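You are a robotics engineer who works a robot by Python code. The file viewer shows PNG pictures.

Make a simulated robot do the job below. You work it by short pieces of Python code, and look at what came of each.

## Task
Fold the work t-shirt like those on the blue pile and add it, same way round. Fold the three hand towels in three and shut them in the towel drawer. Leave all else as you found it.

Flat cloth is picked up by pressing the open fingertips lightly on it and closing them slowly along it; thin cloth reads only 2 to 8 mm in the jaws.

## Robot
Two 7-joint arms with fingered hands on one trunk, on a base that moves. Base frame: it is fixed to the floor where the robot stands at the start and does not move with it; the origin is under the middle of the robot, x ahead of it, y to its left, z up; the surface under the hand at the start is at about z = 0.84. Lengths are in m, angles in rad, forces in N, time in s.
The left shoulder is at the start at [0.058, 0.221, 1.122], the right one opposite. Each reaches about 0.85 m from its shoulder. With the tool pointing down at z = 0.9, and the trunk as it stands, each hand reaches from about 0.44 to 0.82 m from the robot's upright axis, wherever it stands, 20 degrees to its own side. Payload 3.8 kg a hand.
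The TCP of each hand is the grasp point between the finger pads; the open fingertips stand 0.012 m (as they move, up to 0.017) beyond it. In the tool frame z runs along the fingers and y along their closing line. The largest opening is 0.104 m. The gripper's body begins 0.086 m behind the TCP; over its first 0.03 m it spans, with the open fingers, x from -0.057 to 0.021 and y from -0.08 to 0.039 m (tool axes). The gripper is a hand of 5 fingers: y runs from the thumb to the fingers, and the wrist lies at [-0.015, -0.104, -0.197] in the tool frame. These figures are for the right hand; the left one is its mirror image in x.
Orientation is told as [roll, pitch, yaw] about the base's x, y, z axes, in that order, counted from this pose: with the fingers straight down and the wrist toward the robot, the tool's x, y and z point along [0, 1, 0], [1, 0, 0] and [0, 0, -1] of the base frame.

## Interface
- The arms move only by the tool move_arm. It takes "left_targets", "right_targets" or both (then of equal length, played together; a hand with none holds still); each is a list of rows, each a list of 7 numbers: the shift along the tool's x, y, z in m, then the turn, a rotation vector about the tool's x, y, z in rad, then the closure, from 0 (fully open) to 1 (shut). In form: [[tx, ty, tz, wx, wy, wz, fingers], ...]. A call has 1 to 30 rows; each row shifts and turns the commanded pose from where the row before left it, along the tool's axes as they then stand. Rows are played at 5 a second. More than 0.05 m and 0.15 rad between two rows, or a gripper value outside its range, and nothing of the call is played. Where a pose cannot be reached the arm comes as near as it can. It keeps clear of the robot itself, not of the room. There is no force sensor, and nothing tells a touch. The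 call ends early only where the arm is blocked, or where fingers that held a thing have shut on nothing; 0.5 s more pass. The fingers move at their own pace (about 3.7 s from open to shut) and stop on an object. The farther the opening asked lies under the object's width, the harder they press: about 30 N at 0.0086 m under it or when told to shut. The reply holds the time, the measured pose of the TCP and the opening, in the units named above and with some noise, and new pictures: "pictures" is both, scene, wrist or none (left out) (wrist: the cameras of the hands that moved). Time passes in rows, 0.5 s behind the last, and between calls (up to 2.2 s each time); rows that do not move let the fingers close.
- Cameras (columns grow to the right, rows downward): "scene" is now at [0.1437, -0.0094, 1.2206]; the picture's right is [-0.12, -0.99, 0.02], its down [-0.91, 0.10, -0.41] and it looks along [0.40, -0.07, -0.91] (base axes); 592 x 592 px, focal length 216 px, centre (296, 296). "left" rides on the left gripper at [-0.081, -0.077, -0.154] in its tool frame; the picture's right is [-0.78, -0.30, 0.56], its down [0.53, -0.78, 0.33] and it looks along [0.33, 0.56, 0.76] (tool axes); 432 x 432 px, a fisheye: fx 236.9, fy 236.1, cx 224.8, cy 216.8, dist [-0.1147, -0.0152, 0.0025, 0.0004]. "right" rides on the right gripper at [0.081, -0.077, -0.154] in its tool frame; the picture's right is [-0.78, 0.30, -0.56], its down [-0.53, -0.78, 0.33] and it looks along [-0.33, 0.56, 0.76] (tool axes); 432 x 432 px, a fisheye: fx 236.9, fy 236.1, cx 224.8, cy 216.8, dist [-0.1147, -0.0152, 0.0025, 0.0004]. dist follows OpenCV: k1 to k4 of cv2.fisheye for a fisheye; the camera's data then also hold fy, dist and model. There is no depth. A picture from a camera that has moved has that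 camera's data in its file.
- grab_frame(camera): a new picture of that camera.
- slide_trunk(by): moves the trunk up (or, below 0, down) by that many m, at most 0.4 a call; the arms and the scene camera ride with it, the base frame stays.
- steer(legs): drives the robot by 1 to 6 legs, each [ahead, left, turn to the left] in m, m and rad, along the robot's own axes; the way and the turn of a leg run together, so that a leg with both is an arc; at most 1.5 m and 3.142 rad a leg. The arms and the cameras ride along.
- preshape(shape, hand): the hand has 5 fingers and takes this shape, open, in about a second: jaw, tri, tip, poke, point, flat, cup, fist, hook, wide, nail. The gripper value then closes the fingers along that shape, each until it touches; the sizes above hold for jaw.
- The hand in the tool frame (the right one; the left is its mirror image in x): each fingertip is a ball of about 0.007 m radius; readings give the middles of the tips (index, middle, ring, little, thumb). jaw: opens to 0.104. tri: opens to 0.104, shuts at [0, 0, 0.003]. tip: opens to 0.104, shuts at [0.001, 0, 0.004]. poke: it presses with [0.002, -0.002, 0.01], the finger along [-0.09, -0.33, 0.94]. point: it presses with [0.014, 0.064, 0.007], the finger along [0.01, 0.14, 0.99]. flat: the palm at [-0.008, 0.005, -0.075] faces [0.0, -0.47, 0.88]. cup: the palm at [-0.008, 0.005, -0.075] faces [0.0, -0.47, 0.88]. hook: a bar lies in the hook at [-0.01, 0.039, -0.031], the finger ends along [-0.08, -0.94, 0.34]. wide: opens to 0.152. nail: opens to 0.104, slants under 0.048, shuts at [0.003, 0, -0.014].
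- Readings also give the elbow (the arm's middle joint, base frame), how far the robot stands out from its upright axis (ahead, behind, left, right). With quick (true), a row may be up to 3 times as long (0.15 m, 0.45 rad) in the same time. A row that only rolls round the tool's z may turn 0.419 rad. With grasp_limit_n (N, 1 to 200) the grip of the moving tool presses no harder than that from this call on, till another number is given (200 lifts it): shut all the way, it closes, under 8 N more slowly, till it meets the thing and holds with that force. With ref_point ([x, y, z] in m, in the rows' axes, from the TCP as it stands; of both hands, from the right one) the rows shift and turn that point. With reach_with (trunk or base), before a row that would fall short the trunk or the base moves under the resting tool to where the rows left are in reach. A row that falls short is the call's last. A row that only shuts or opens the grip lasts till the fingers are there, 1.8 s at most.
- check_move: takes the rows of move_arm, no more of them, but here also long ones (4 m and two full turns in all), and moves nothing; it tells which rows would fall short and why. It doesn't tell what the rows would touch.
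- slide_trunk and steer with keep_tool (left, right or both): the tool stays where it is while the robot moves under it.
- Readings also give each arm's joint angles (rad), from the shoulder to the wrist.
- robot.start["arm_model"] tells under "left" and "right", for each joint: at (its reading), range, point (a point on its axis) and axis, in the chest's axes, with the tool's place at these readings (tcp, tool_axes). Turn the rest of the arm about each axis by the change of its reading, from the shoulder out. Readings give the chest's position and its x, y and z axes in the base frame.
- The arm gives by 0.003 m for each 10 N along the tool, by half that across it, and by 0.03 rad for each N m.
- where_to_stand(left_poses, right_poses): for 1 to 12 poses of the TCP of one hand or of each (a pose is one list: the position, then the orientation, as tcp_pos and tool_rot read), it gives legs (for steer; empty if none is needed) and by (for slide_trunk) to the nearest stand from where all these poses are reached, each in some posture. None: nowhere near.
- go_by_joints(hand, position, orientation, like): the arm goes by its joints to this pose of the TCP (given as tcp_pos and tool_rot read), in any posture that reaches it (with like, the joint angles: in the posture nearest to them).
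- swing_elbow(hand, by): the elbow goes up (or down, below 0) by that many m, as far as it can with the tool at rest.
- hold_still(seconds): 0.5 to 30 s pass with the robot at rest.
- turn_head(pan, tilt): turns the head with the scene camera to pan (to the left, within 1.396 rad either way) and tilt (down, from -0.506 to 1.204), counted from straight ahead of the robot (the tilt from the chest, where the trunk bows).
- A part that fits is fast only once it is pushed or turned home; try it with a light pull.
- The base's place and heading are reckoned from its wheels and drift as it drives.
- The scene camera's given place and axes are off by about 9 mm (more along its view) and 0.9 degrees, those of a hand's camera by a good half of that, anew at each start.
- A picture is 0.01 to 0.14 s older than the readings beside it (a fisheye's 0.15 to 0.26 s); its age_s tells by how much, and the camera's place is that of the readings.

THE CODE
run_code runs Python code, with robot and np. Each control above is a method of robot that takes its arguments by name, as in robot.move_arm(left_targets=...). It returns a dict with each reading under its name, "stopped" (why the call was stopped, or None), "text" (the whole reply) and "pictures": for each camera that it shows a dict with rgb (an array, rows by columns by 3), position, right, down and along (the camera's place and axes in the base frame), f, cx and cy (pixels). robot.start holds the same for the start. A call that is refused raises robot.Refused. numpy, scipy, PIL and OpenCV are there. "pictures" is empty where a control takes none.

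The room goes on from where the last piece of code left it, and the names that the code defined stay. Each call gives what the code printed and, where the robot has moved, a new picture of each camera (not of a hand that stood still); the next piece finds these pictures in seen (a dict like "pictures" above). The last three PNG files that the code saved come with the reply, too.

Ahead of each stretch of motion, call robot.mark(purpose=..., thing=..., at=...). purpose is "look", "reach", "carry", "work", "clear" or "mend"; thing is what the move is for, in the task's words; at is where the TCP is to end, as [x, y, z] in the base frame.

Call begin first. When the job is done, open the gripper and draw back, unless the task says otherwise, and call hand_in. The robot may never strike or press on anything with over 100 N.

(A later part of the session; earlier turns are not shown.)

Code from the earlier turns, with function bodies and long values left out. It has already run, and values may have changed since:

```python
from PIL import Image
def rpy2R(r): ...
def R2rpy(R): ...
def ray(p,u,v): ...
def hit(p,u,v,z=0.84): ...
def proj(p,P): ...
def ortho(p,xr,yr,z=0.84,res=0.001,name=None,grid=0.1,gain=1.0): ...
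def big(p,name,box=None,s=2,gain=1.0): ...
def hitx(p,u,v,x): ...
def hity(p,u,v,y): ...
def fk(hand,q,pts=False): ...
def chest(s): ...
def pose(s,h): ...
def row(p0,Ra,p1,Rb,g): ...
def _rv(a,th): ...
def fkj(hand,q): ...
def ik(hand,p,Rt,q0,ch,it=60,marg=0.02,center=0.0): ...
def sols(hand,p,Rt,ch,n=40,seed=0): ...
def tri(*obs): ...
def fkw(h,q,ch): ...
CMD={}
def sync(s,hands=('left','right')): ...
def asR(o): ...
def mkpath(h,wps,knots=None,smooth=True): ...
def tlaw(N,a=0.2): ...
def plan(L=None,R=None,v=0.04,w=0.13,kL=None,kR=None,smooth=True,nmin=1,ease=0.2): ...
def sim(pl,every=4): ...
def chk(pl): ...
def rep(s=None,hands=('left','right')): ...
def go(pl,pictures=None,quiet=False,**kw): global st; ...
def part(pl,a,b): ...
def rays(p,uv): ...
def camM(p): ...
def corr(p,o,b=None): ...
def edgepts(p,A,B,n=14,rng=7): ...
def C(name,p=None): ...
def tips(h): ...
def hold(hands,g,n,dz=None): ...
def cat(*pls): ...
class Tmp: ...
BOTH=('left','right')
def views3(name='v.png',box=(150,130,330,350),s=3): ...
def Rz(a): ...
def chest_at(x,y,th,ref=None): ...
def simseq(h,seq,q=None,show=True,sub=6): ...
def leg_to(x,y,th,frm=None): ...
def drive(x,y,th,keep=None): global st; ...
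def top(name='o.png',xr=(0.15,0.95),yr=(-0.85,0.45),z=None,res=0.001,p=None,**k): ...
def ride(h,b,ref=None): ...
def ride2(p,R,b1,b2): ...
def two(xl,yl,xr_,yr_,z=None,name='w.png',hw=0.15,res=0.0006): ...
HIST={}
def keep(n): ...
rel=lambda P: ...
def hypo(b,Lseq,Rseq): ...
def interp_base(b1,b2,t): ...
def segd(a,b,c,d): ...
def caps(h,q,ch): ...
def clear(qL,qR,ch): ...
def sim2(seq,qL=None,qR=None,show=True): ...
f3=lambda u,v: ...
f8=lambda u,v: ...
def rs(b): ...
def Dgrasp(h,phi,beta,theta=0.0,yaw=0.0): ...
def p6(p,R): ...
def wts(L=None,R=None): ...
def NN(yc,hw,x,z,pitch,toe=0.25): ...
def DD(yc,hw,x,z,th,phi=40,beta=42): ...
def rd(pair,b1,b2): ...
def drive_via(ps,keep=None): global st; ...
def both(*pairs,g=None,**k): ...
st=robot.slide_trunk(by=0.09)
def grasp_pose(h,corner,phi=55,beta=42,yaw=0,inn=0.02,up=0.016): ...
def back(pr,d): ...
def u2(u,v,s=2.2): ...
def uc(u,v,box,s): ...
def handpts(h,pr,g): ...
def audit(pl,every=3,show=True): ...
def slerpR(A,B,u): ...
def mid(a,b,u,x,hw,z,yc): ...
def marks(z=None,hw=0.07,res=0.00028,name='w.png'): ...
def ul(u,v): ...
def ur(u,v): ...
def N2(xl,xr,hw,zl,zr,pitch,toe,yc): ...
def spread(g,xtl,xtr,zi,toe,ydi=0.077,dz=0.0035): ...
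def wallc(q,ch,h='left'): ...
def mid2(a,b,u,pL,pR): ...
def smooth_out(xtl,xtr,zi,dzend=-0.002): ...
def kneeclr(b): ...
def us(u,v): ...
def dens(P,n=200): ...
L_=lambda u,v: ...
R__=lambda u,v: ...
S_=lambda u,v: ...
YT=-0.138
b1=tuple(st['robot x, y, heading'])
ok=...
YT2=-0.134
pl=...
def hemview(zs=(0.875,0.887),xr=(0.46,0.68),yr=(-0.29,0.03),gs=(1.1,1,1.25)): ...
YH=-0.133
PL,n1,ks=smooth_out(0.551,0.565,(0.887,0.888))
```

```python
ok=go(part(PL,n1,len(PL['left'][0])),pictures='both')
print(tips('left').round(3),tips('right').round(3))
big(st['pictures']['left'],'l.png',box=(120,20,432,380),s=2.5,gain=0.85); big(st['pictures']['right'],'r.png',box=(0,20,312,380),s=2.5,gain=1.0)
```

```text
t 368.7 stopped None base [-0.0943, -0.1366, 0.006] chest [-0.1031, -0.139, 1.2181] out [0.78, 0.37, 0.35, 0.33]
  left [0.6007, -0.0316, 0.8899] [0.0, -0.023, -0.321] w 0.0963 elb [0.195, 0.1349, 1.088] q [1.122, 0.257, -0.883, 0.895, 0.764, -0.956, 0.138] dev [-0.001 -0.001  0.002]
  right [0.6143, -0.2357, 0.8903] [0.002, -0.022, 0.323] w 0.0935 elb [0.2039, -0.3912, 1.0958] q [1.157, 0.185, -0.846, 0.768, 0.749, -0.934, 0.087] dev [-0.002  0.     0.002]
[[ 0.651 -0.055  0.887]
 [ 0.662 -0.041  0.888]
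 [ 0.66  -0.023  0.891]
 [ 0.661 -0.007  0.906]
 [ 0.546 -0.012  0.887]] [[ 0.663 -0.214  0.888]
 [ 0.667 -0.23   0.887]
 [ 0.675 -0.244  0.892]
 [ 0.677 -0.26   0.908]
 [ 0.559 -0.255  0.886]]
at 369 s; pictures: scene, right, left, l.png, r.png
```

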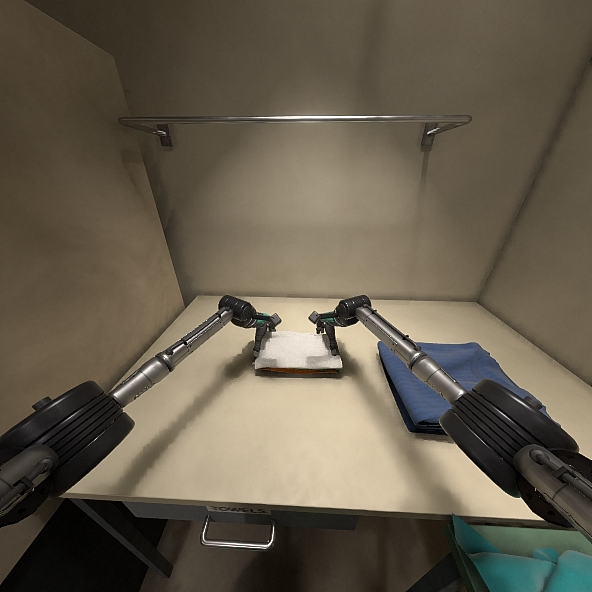

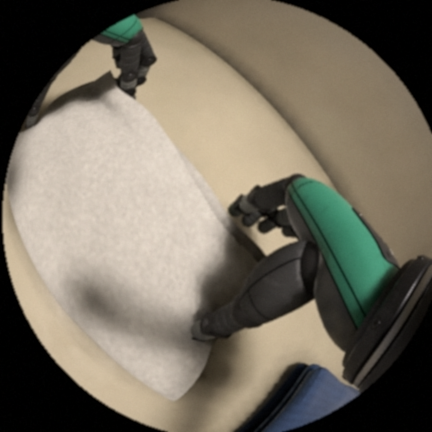

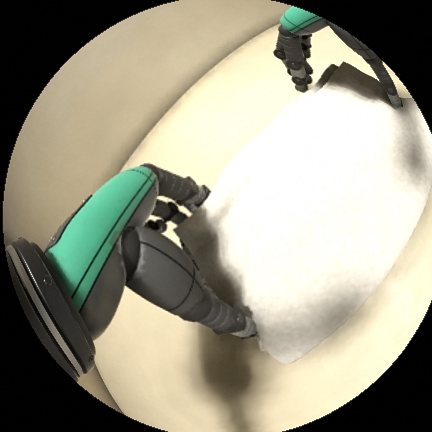

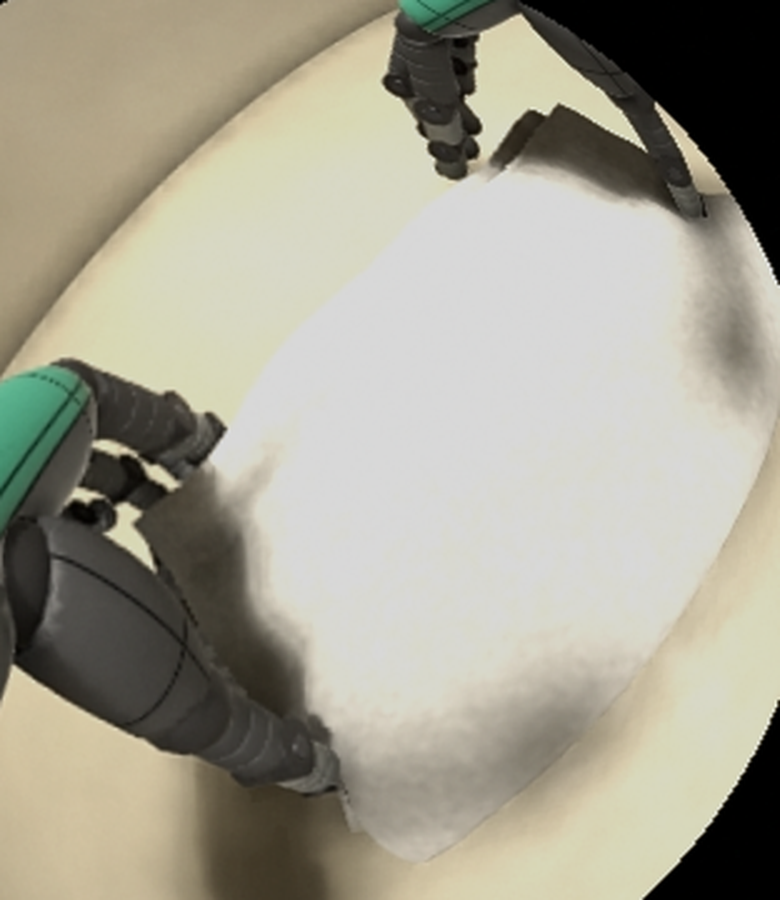

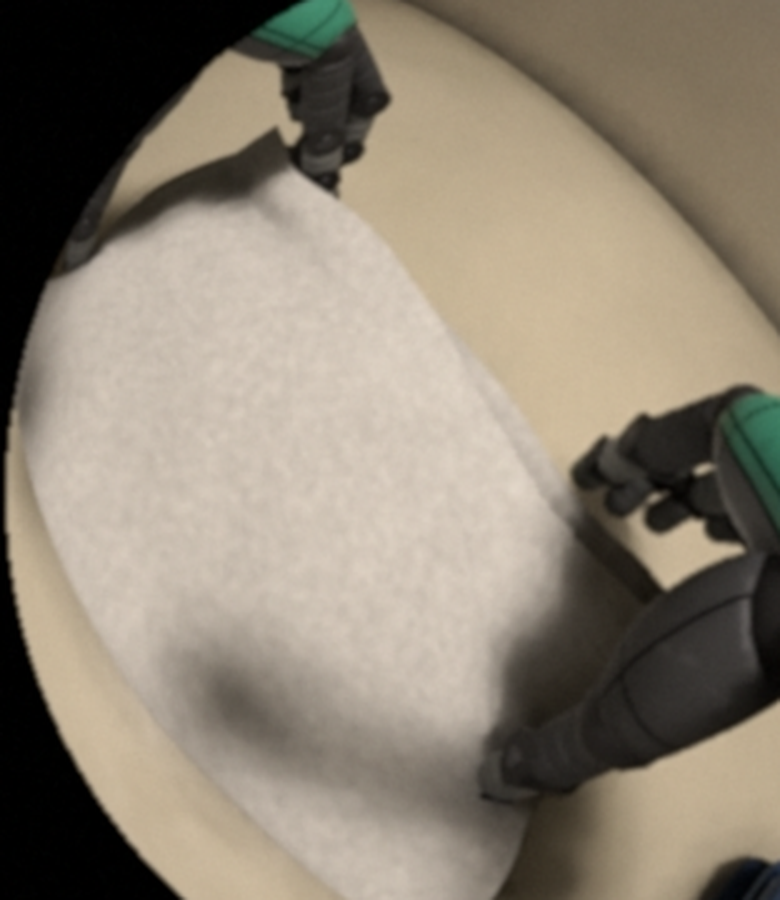

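```python
robot.mark(purpose='clear',thing='white hand towel',at=[0.635,YH+0.1,0.955])
k0=N2(0.609,0.619,0.103,0.897,0.899,0.04,0.32,YH); k1=N2(0.622,0.626,0.103,0.908,0.910,0.0,0.32,YH); k2=N2(0.640,0.640,0.098,0.968,0.968,-0.25,0.33,YH)
pl=both(k0,k1,k2,g=[0.1,0.05,0.0],kn=[0.25,0.48,1],nmin=9,v=0.02,ease=0.12)
audit(pl,3)
if chk(pl): go(pl,pictures='both'); keep('white_done')
big(st['pictures']['left'],'l.png',box=(150,60,432,400),s=2.5,gain=0.85); big(st['pictures']['right'],'r.png',box=(0,60,282,400),s=2.5,gain=1.0)
hemview((0.875,0.89),(0.46,0.70),gs=(0.9,0.8,1.0))
```

```text
2  l [ 0.613 -0.03   0.9  ] g0.08 q [ 1.22  0.16 -0.88  0.69  0.81 -0.98  0.04] elb [0.21 0.11 1.11] low 0.887 r [ 0.621 -0.236  0.902] g0.08 q [ 1.25  0.11 -0.84  0.59  0.79 -0.97  0.01] elb [ 0.22 -0.37  1.12] low 0.889 0.034
5  l [ 0.63  -0.031  0.925] g0.03 q [ 1.22  0.19 -0.86  0.74  0.8  -0.92  0.05] elb [0.21 0.12 1.11] low 0.911 r [ 0.632 -0.235  0.926] g0.03 q [ 1.22  0.17 -0.83  0.73  0.76 -0.93  0.07] elb [ 0.21 -0.39  1.11] low 0.912 0.042
8  l [ 0.64  -0.035  0.968] g0.00 q [ 1.16  0.29 -0.84  0.97  0.74 -0.84  0.15] elb [0.2  0.15 1.1 ] low 0.943 r [ 0.64  -0.231  0.968] g0.00 q [ 1.15  0.28 -0.81  0.98  0.7  -0.85  0.16] elb [ 0.2  -0.42  1.1 ] low 0.943 0.052
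rows 9 minclear (np.float64(0.033), 'cam', 'cam') err 0.0001 Lelb ymax 0.147 zmin 1.097 Relb ymin -0.418 zmin 1.097
CHECK: every row is in reach
t 371.2 stopped None base [-0.0943, -0.1366, 0.006] chest [-0.1029, -0.139, 1.218] out [0.81, 0.37, 0.36, 0.36]
  left [0.6386, -0.0365, 0.9696] [-0.002, -0.248, -0.333] w 0.0982 elb [0.1969, 0.146, 1.0991] q [1.157, 0.291, -0.822, 0.984, 0.737, -0.855, 0.141] dev [-0.001 -0.002  0.002]
  right [0.6384, -0.2312, 0.9683] [0.003, -0.249, 0.328] w 0.1017 elb [0.2, -0.422, 1.0981] q [1.155, 0.293, -0.838, 0.998, 0.716, -0.853, 0.185] dev [-0.002 -0.     0.   ]
at 371 s; pictures: scene, right, left, l.png, r.png, w.png
```

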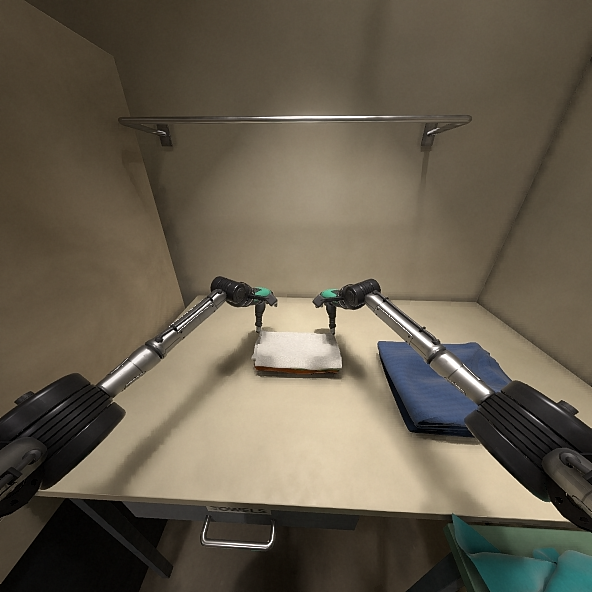

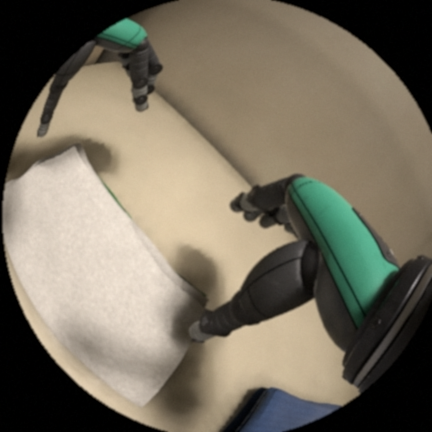

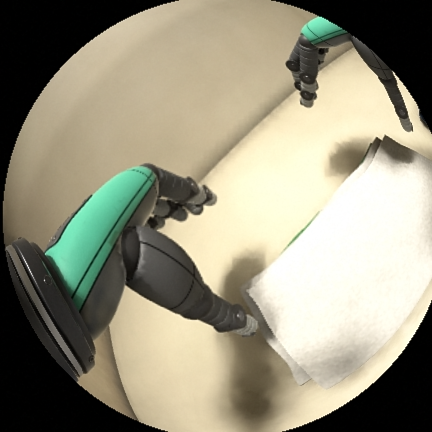

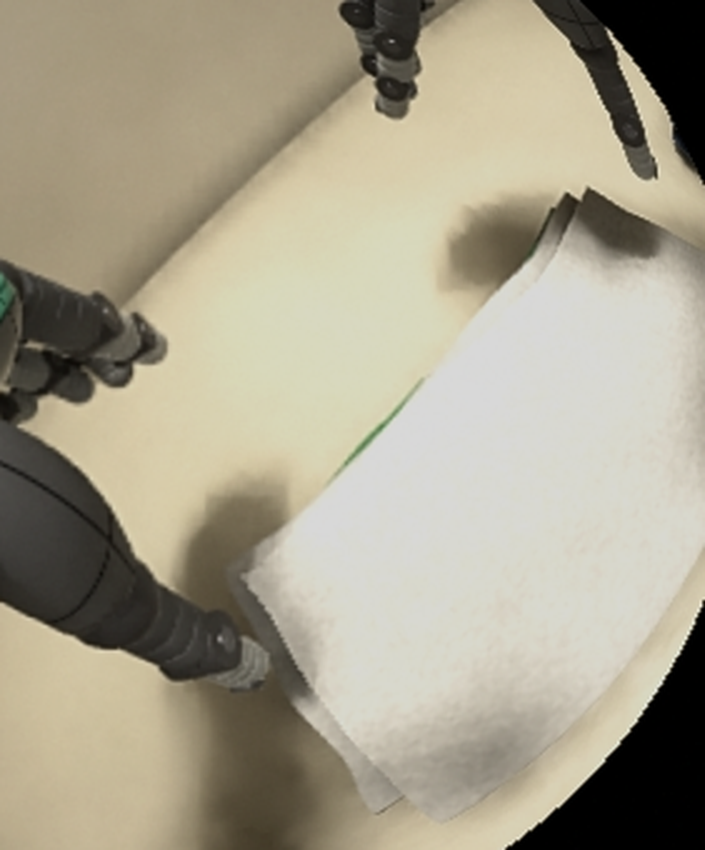

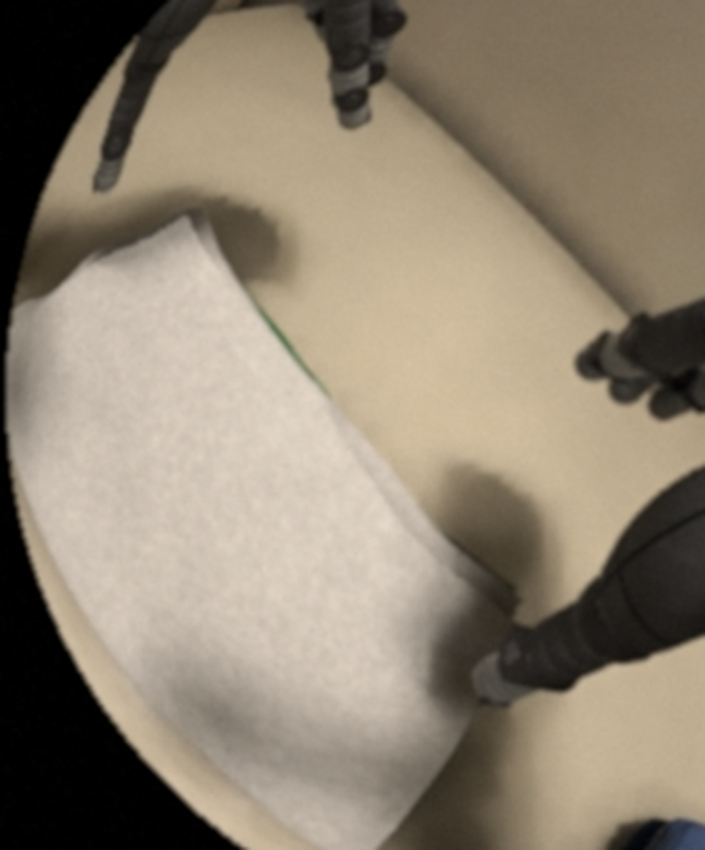

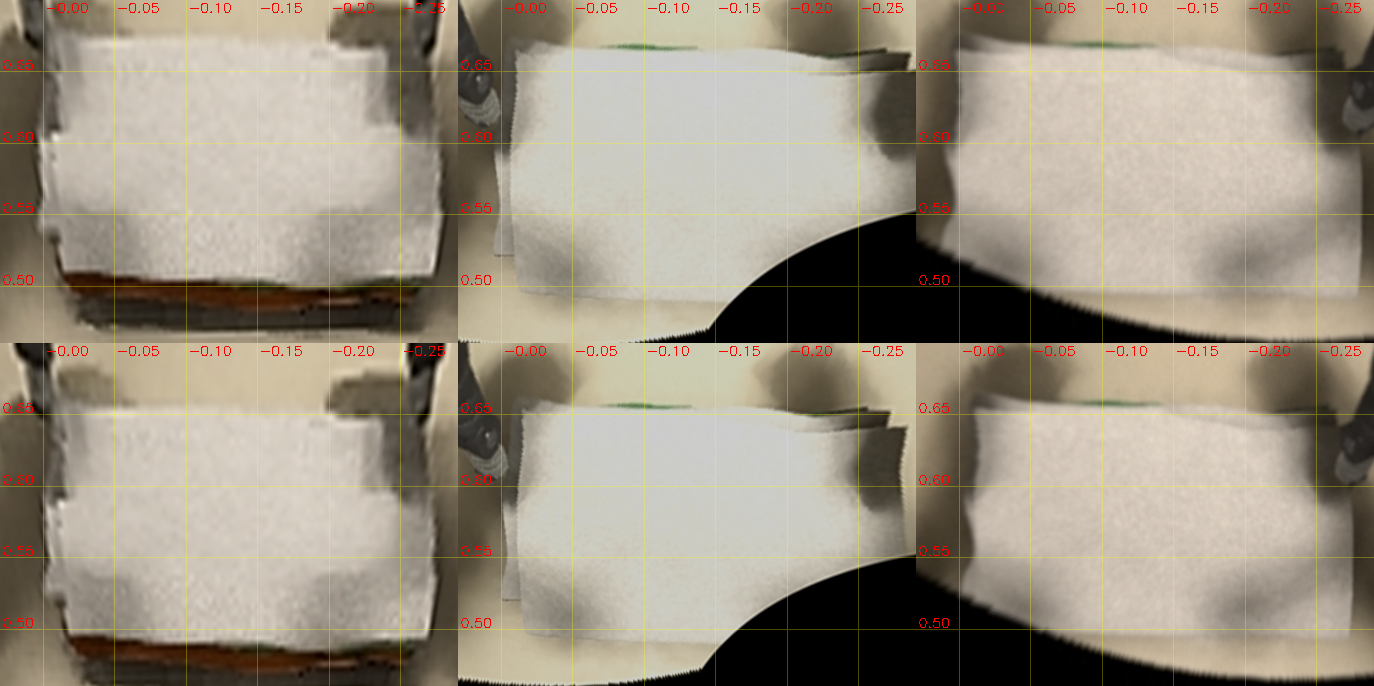

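```python
robot.mark(purpose='reach',thing='the stack of folded hand towels',at=[0.66,YH+0.085,0.865])
try:
    st=robot.preshape(shape='hook',hand='both')
except robot.Refused as e:
    print('refused',e)
    st=robot.preshape(shape='hook',hand='left'); st=robot.preshape(shape='hook',hand='right')
print(st['text'])
```

```text
refused no such shape or hand
time: 374.4
left_tcp_pos: [0.6387, -0.0368, 0.9695]
left_tool_rot: [-0.002, -0.246, -0.333]
left_grip_width: 0.0399
left_shape: hook
left_fingertips: [[-0.0074, 0.0327, -0.0166], [0.0096, 0.0374, -0.0111], [0.0281, 0.0309, -0.0159], [0.0464, 0.0217, -0.0299], [-0.0482, 0.0479, -0.0426]]
left_joint angles: [1.159, 0.29, -0.822, 0.983, 0.738, -0.855, 0.141]
left_elbow: [0.198, 0.1461, 1.0989]
right_tcp_pos: [0.6387, -0.2311, 0.9688]
right_tool_rot: [0.003, -0.249, 0.328]
right_grip_width: 0.04
right_shape: hook
right_fingertips: [[0.0087, 0.0348, -0.0155], [-0.0093, 0.0409, -0.0082], [-0.0278, 0.0329, -0.0149], [-0.0461, 0.0235, -0.0289], [0.049, 0.0491, -0.0434]]
right_joint angles: [1.157, 0.291, -0.838, 0.997, 0.717, -0.853, 0.185]
right_elbow: [0.2001, -0.422, 1.0991]
trunk travel left (down, up): [-0.29, 0.167]
robot x, y, heading: [-0.0943, -0.1366, 0.006]
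stands out: [0.8, 0.37, 0.36, 0.36]
chest position: [-0.1028, -0.1391, 1.218]
chest axes: [[0.9972, 0.0047, -0.0749], [-0.0047, 1.0, 0.0], [0.0749, 0.0003, 0.9972]]
head pan, tilt: [-0.002, 0.422]
at 374 s; pictures: scene, right, left
```

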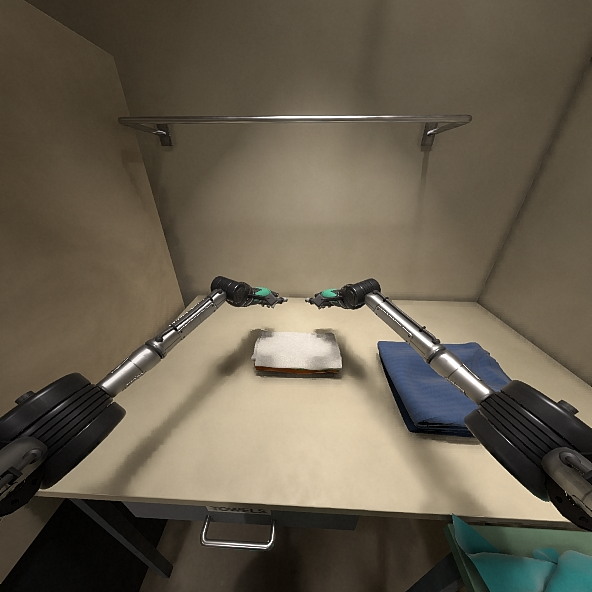

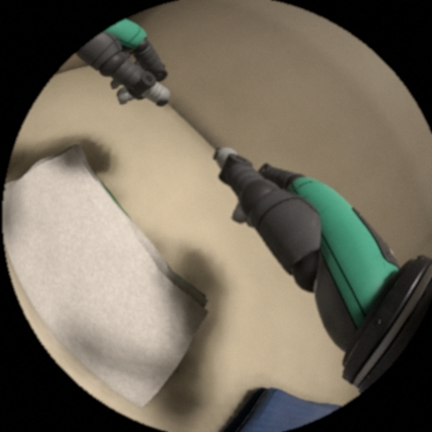

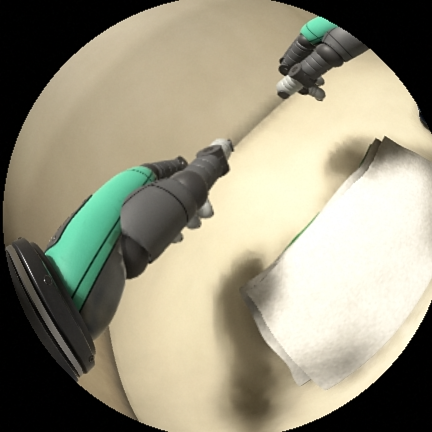

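```python
for h in BOTH: CMD[h][2]=0.0
def hookpts(h,pr): return np.array(pr[0])+np.array(st[h+'_fingertips'])@asR(pr[1]).T
YS=-0.134
P0=N2(0.660,0.655,0.086,0.948,0.948,-0.25,0.33,YS)
print(hookpts('left',P0[0]).round(3),hookpts('right',P0[1]).round(3))
pl=both(P0,g=0.0,v=0.012); audit(pl,show=False)
if chk(pl) and go(pl):
    st=robot.slide_trunk(by=-0.09); rep(); print([l for l in st['text'].split('\n') if 'trunk' in l or 'chest' in l]); sync(st)
    print(tips('left').round(3),tips('right').round(3))
```

```text
[[ 0.684 -0.064  0.972]
 [ 0.695 -0.05   0.968]
 [ 0.694 -0.03   0.971]
 [ 0.688 -0.009  0.982]
 [ 0.678 -0.105  1.001]] [[ 0.68  -0.202  0.972]
 [ 0.694 -0.217  0.966]
 [ 0.691 -0.237  0.971]
 [ 0.685 -0.259  0.982]
 [ 0.674 -0.162  1.002]]
rows 3 minclear (np.float64(0.028), 'cam', 'cam') err 0.0001 Lelb ymax 0.136 zmin 1.102 Relb ymin -0.412 zmin 1.101
CHECK: every row is in reach
t 376.2 stopped None base [-0.0943, -0.1366, 0.006] chest [-0.1028, -0.1391, 1.218] out [0.82, 0.37, 0.34, 0.34]
  left [0.659, -0.0491, 0.9489] [0.0, -0.251, -0.326] w 0.0399 elb [0.2081, 0.1131, 1.11] q [1.206, 0.176, -0.827, 0.754, 0.749, -0.752, 0.068] dev [-0.001 -0.001  0.001]
  right [0.654, -0.2213, 0.9493] [0.004, -0.248, 0.328] w 0.04 elb [0.2071, -0.3961, 1.1048] q [1.189, 0.202, -0.841, 0.817, 0.731, -0.771, 0.119] dev [-0.001 -0.001  0.001]
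t 377.9 stopped None base [-0.0942, -0.1366, 0.006] chest [-0.0749, -0.139, 1.1255] out [0.82, 0.37, 0.34, 0.33]
  left [0.6589, -0.0497, 0.8618] [-0.002, -0.253, -0.328] w 0.0399 elb [0.2131, 0.113, 0.9681] q [1.112, 0.152, -0.522, 1.025, 0.49, -0.932, 0.037] dev [-0.001 -0.002 -0.086]
  right [0.6541, -0.2211, 0.8611] [0.004, -0.249, 0.326] w 0.04 elb [0.212, -0.392, 0.963] q [1.093, 0.164, -0.531, 1.068, 0.478, -0.948, 0.07] dev [-0.001 -0.001 -0.087]
['trunk travel left (down, up): [-0.2, 0.257]', 'chest position: [-0.0749, -0.139, 1.1255]', 'chest axes: [[0.985, 0.0046, -0.1724], [-0.0047, 1.0, 0.0], [0.1724, 0.0008, 0.985]]']
[[ 0.683 -0.066  0.886]
 [ 0.694 -0.051  0.882]
 [ 0.693 -0.031  0.885]
 [ 0.687 -0.01   0.896]
 [ 0.677 -0.107  0.915]] [[ 0.678 -0.205  0.884]
 [ 0.689 -0.22   0.88 ]
 [ 0.688 -0.24   0.883]
 [ 0.682 -0.263  0.895]
 [ 0.672 -0.163  0.913]]
at 378 s; pictures: scene, right, left
```

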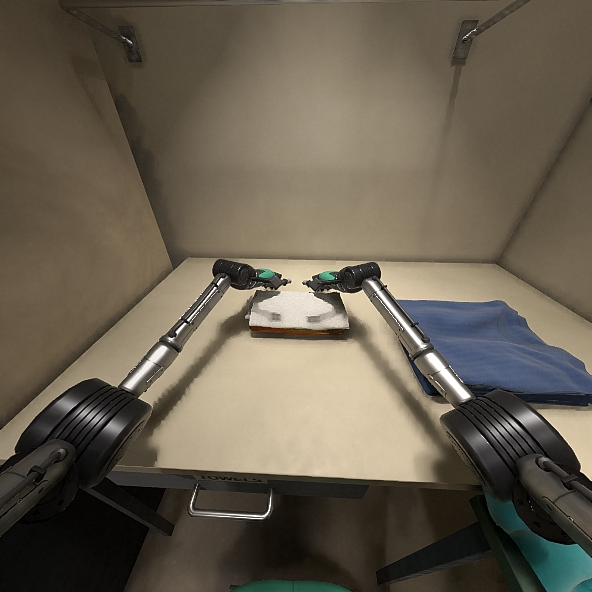

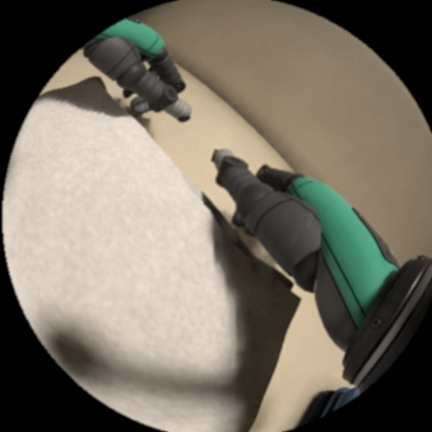

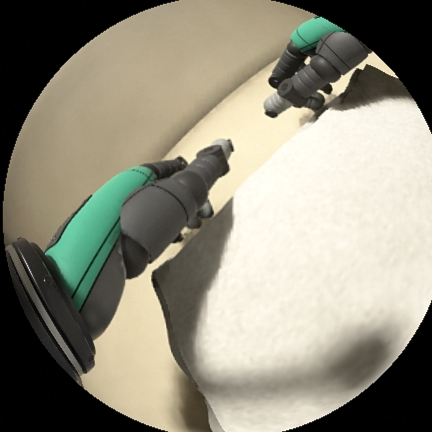

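```python
def hookpose(h,xi,y,zm,p,toe=0.33):
    s=1 if h=='left' else -1; R=rpy2R([0,p,-s*toe]); t=np.array(st[h+'_fingertips'])@R.T
    return np.array([xi-t[0,0],y,zm-t[1,2]]),R
for p in (-0.12,-0.05):
    P1=(hookpose('left',0.679,YS+0.09,0.8505,p,0.36),hookpose('right',0.675,YS-0.09,0.850,p,0.36))
    pl=both(P1,g=0.0,v=0.008); audit(pl,10); print(hookpts('left',P1[0]).round(3),hookpts('right',P1[1]).round(3)); chk(pl)
big(seen['scene'],'s.png',box=(400,330,592,592),s=3.5); print(proj(C('scene'),np.array([st['right_elbow']])))
```

```text
3  l [ 0.653 -0.044  0.835] g0.00 q [ 1.18  0.12 -0.54  0.86  0.55 -0.99 -0.05] elb [0.22 0.1  0.98] low 0.818 r [ 0.649 -0.224  0.836] g0.00 q [ 1.16  0.13 -0.55  0.91  0.54 -1.   -0.01] elb [ 0.22 -0.38  0.98] low 0.819 0.031
rows 4 minclear (np.float64(0.029), 'cam', 'cam') err 0.0000 Lelb ymax 0.111 zmin 0.971 Relb ymin -0.389 zmin 0.967
[[ 0.679 -0.062  0.855]
 [ 0.69  -0.048  0.85 ]
 [ 0.69  -0.028  0.854]
 [ 0.686 -0.007  0.867]
 [ 0.676 -0.104  0.883]] [[ 0.675 -0.206  0.855]
 [ 0.685 -0.221  0.85 ]
 [ 0.686 -0.24   0.854]
 [ 0.682 -0.263  0.868]
 [ 0.671 -0.163  0.883]]
CHECK: every row is in reach
3  l [ 0.652 -0.044  0.838] g0.00 q [ 1.25  0.08 -0.54  0.76  0.56 -1.04 -0.07] elb [0.23 0.09 1.  ] low 0.825 r [ 0.647 -0.224  0.838] g0.00 q [ 1.23  0.09 -0.55  0.82  0.55 -1.06 -0.03] elb [ 0.23 -0.37  1.  ] low 0.825 0.024
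rows 4 minclear (np.float64(0.024), 'cam', 'cam') err 0.0000 Lelb ymax 0.109 zmin 0.974 Relb ymin -0.388 zmin 0.970
[[ 0.679 -0.062  0.856]
 [ 0.69  -0.048  0.85 ]
 [ 0.69  -0.028  0.855]
 [ 0.687 -0.008  0.868]
 [ 0.678 -0.105  0.882]] [[ 0.675 -0.205  0.855]
 [ 0.685 -0.22   0.85 ]
 [ 0.686 -0.24   0.855]
 [ 0.683 -0.262  0.869]
 [ 0.672 -0.161  0.882]]
CHECK: every row is in reach
[[497.452 440.051]]
at 378 s; pictures: scene, s.png
```

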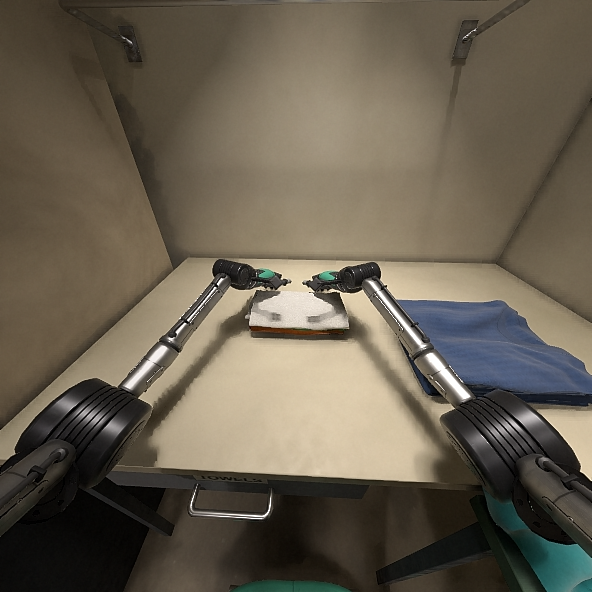

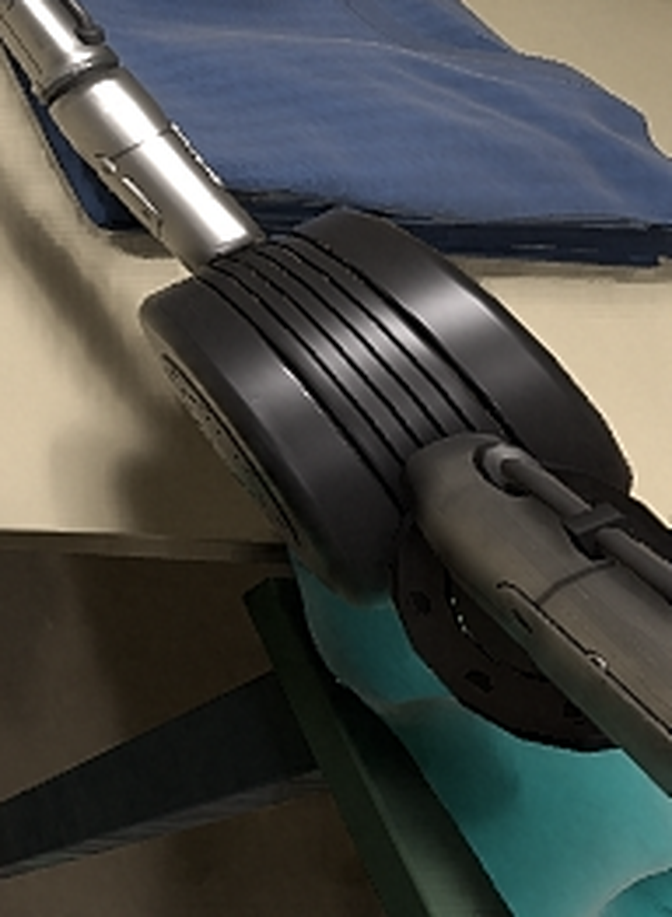

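```python
P1=(hookpose('left',0.680,YS+0.09,0.8505,-0.05,0.36),hookpose('right',0.676,YS-0.09,0.850,-0.05,0.36))
P2=tuple((p+[-0.036+dx,0.004,0],R) for (p,R),dx in zip(P1,(-0.002,0.002)))
robot.mark(purpose='carry',thing='the stack of folded hand towels',at=[0.27,0.065,0.838])
pl=both(P1,P2,g=0.0,v=0.009,kn=[0.45,1],nmin=10)
audit(pl,show=False)
go(pl,pictures='both'); print(tips('left').round(3),tips('right').round(3))
top('o.png',(0.40,0.75),(-0.35,0.1),res=0.0006,grid=0.05,z=0.86)
big(st['pictures']['left'],'l.png',box=(120,20,432,400),s=2.4,gain=0.85); big(st['pictures']['right'],'r.png',box=(0,20,312,400),s=2.4)
```

```text
rows 11 minclear (np.float64(0.024), 'cam', 'cam') err 0.0002 Lelb ymax 0.122 zmin 0.963 Relb ymin -0.392 zmin 0.964
t 380.6 stopped None base [-0.0943, -0.1366, 0.006] chest [-0.075, -0.139, 1.1255] out [0.79, 0.37, 0.34, 0.33]
  left [0.6153, -0.0404, 0.8384] [0.003, -0.056, -0.361] w 0.0399 elb [0.209, 0.121, 0.9621] q [1.089, 0.182, -0.539, 1.094, 0.529, -1.152, 0.026] dev [ 0.001 -0.     0.001]
  right [0.6158, -0.2193, 0.839] [-0.007, -0.063, 0.367] w 0.04 elb [0.212, -0.3921, 0.962] q [1.091, 0.166, -0.559, 1.098, 0.51, -1.147, 0.058] dev [0.001 0.001 0.001]
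[[ 0.642 -0.059  0.857]
 [ 0.652 -0.044  0.851]
 [ 0.653 -0.025  0.856]
 [ 0.65  -0.004  0.87 ]
 [ 0.642 -0.102  0.881]] [[ 0.643 -0.201  0.856]
 [ 0.653 -0.215  0.851]
 [ 0.654 -0.235  0.856]
 [ 0.651 -0.257  0.87 ]
 [ 0.642 -0.157  0.883]]
at 381 s; pictures: scene, right, left, o.png, l.png, r.png
```

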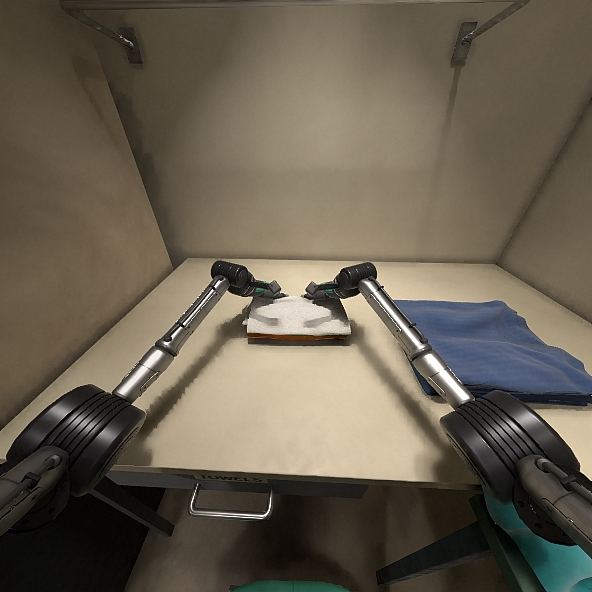

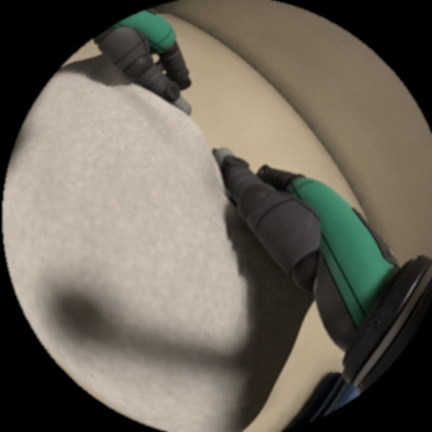

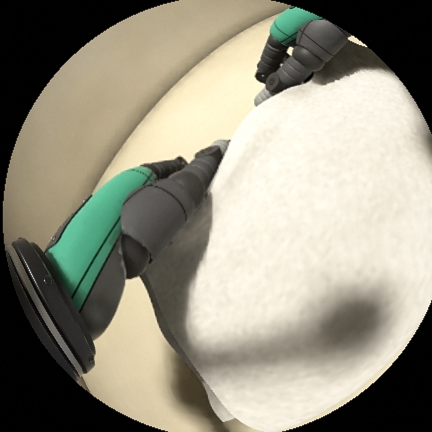

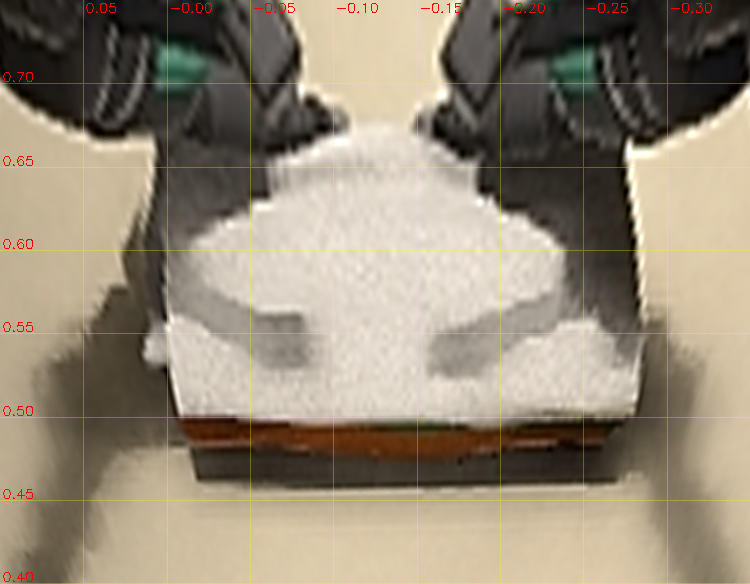

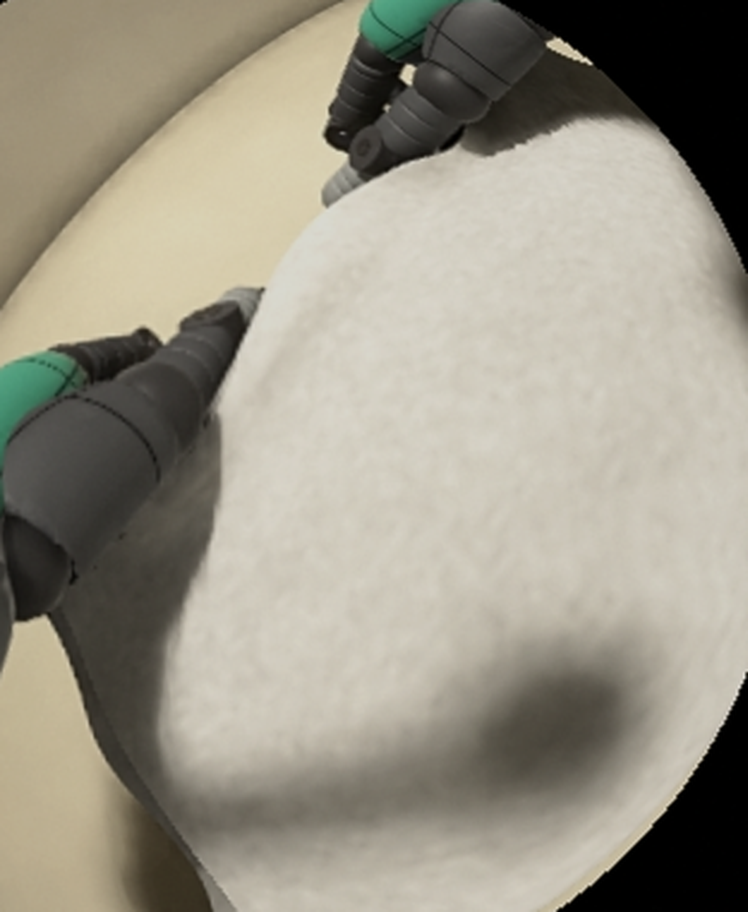

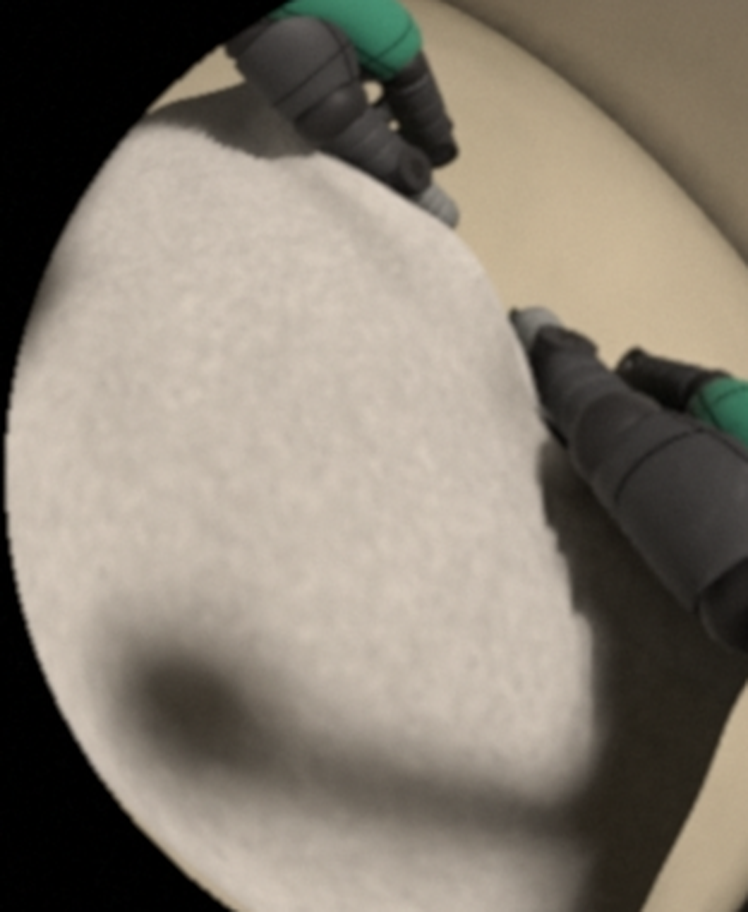

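```python
cs=C('scene',st['pictures']['scene']); print(cs['position'])
big(st['pictures']['scene'],'s.png',box=(235,300,365,360),s=9,gain=1.3); big(st['pictures']['scene'],'l.png',box=(150,450,400,540),s=5,gain=1.3)
print('edge',[hit(cs,u,v,0.842).round(3) for u,v in ((150,468),(230,473),(300,477),(400,482))])
```

```text
[ 0.087 -0.144  1.261]
edge [array([0.212, 0.089, 0.842]), array([ 0.208, -0.04 ,  0.842]), array([ 0.205, -0.149,  0.842]), array([ 0.202, -0.301,  0.842])]
at 381 s; pictures: s.png, l.png
```

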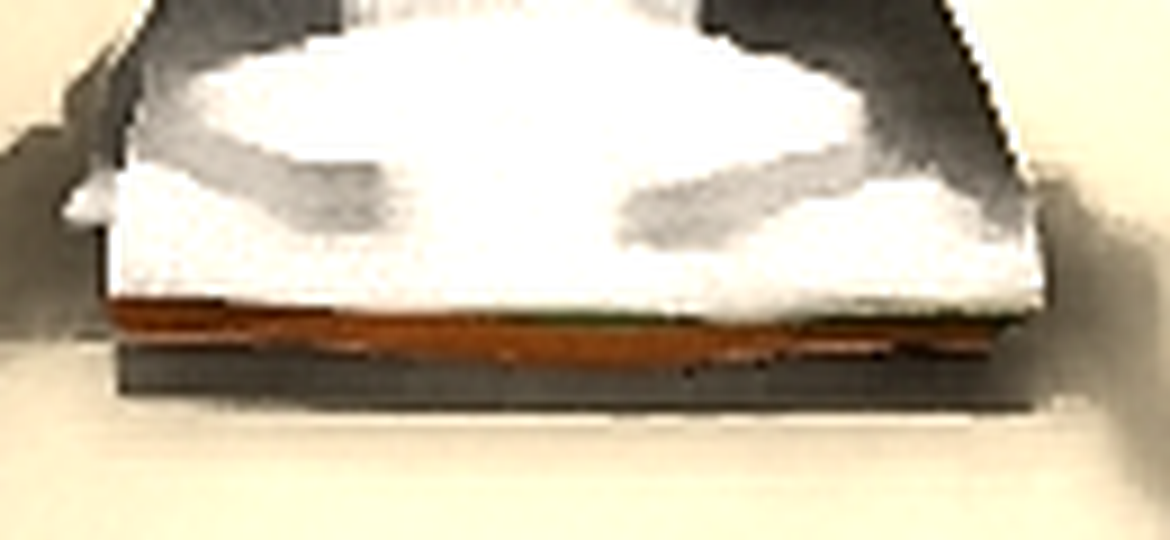

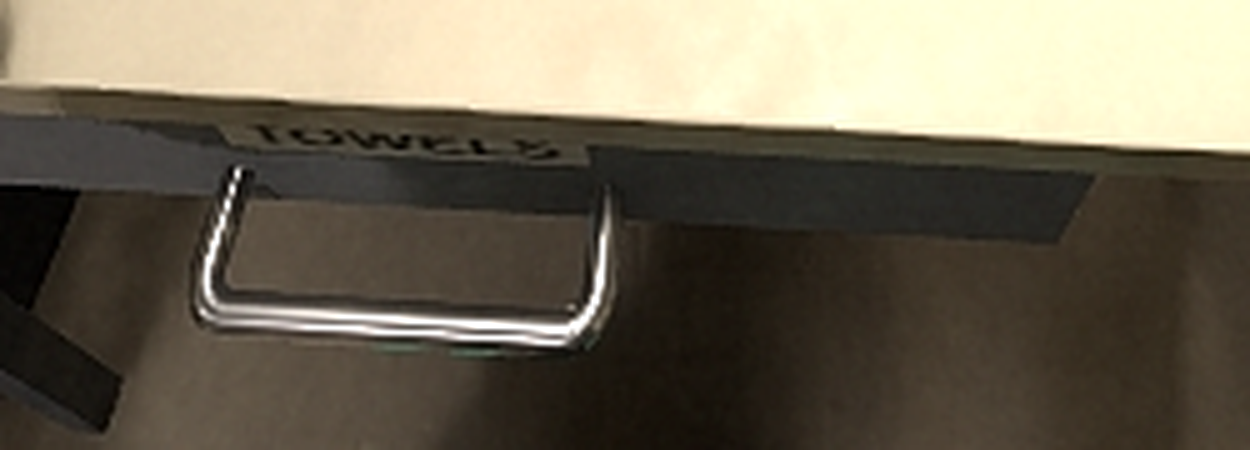

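```python
S9=lambda u,v: uc(u,v,(235,300),9); S5=lambda u,v: uc(u,v,(150,450),5)
print('orange bottom',[hit(cs,*S9(u,v),0.845).round(3) for u,v in ((130,338),(250,341),(600,368),(850,350),(985,350))])
print('white lower',[hit(cs,*S9(u,v),0.872).round(3) for u,v in ((115,297),(250,302),(500,315),(720,320),(1035,310))])
# handle from two stands (trunk heights differ): bar ends
old=C('scene',HIST['white_done']['pics']['scene']); big(HIST['white_done']['pics']['scene'],'s.png',box=(170,490,370,570),s=6,gain=1.3)
print('bar',[hit(cs,*S5(u,v),0.735).round(3) for u,v in ((215,314),(400,322),(575,331))],'posts',[hit(cs,*S5(u,v),0.735).round(3) for u,v in ((238,168),(608,185))])
```

```text
orange bottom [array([ 0.498, -0.012,  0.845]), array([ 0.498, -0.048,  0.845]), array([ 0.489, -0.151,  0.845]), array([ 0.498, -0.225,  0.845]), array([ 0.499, -0.265,  0.845])]
white lower [array([ 0.488, -0.013,  0.872]), array([ 0.486, -0.052,  0.872]), array([ 0.483, -0.123,  0.872]), array([ 0.482, -0.185,  0.872]), array([ 0.488, -0.274,  0.872])]
bar [array([0.182, 0.037, 0.735]), array([ 0.181, -0.028,  0.735]), array([ 0.18 , -0.089,  0.735])] posts [array([0.222, 0.045, 0.735]), array([ 0.22 , -0.096,  0.735])]
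at 381 s; pictures: s.png
```

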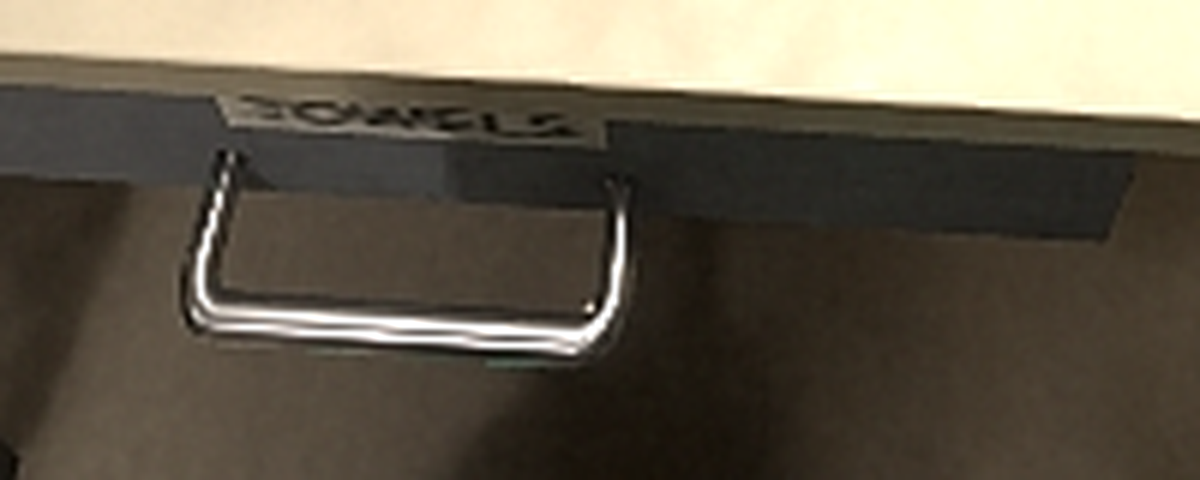

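```python
b1=tuple(st['robot x, y, heading'])
robot.mark(purpose='carry',thing='the stack of folded hand towels',at=[0.297,0.072,0.838])
drive(b1[0]-0.318,b1[1]+0.112,b1[2])
print(tips('left').round(3),tips('right').round(3))
keep('slid')
big(st['pictures']['scene'],'s.png',box=(200,270,400,430),s=5,gain=1.2)
```

```text
t 392.5 stopped None base [-0.412, -0.0264, -0.001] chest [-0.393, -0.026, 1.1254] out [0.79, 0.38, 0.34, 0.34]
  left [0.2978, 0.0691, 0.8386] [0.001, -0.058, -0.368] w 0.04 elb [-0.1081, 0.2328, 0.962] q [1.087, 0.182, -0.539, 1.096, 0.531, -1.152, 0.024] dev [-0.317  0.109  0.001]
  right [0.297, -0.1106, 0.8386] [-0.004, -0.059, 0.36] w 0.0398 elb [-0.107, -0.28, 0.962] q [1.091, 0.166, -0.557, 1.096, 0.511, -1.148, 0.058] dev [-0.318  0.109  0.   ]
[[0.325 0.051 0.857]
 [0.335 0.065 0.851]
 [0.336 0.085 0.856]
 [0.333 0.105 0.87 ]
 [0.323 0.007 0.882]] [[ 0.324 -0.092  0.857]
 [ 0.333 -0.107  0.852]
 [ 0.335 -0.126  0.855]
 [ 0.332 -0.149  0.87 ]
 [ 0.324 -0.047  0.882]]
at 393 s; pictures: scene, right, left, s.png
```

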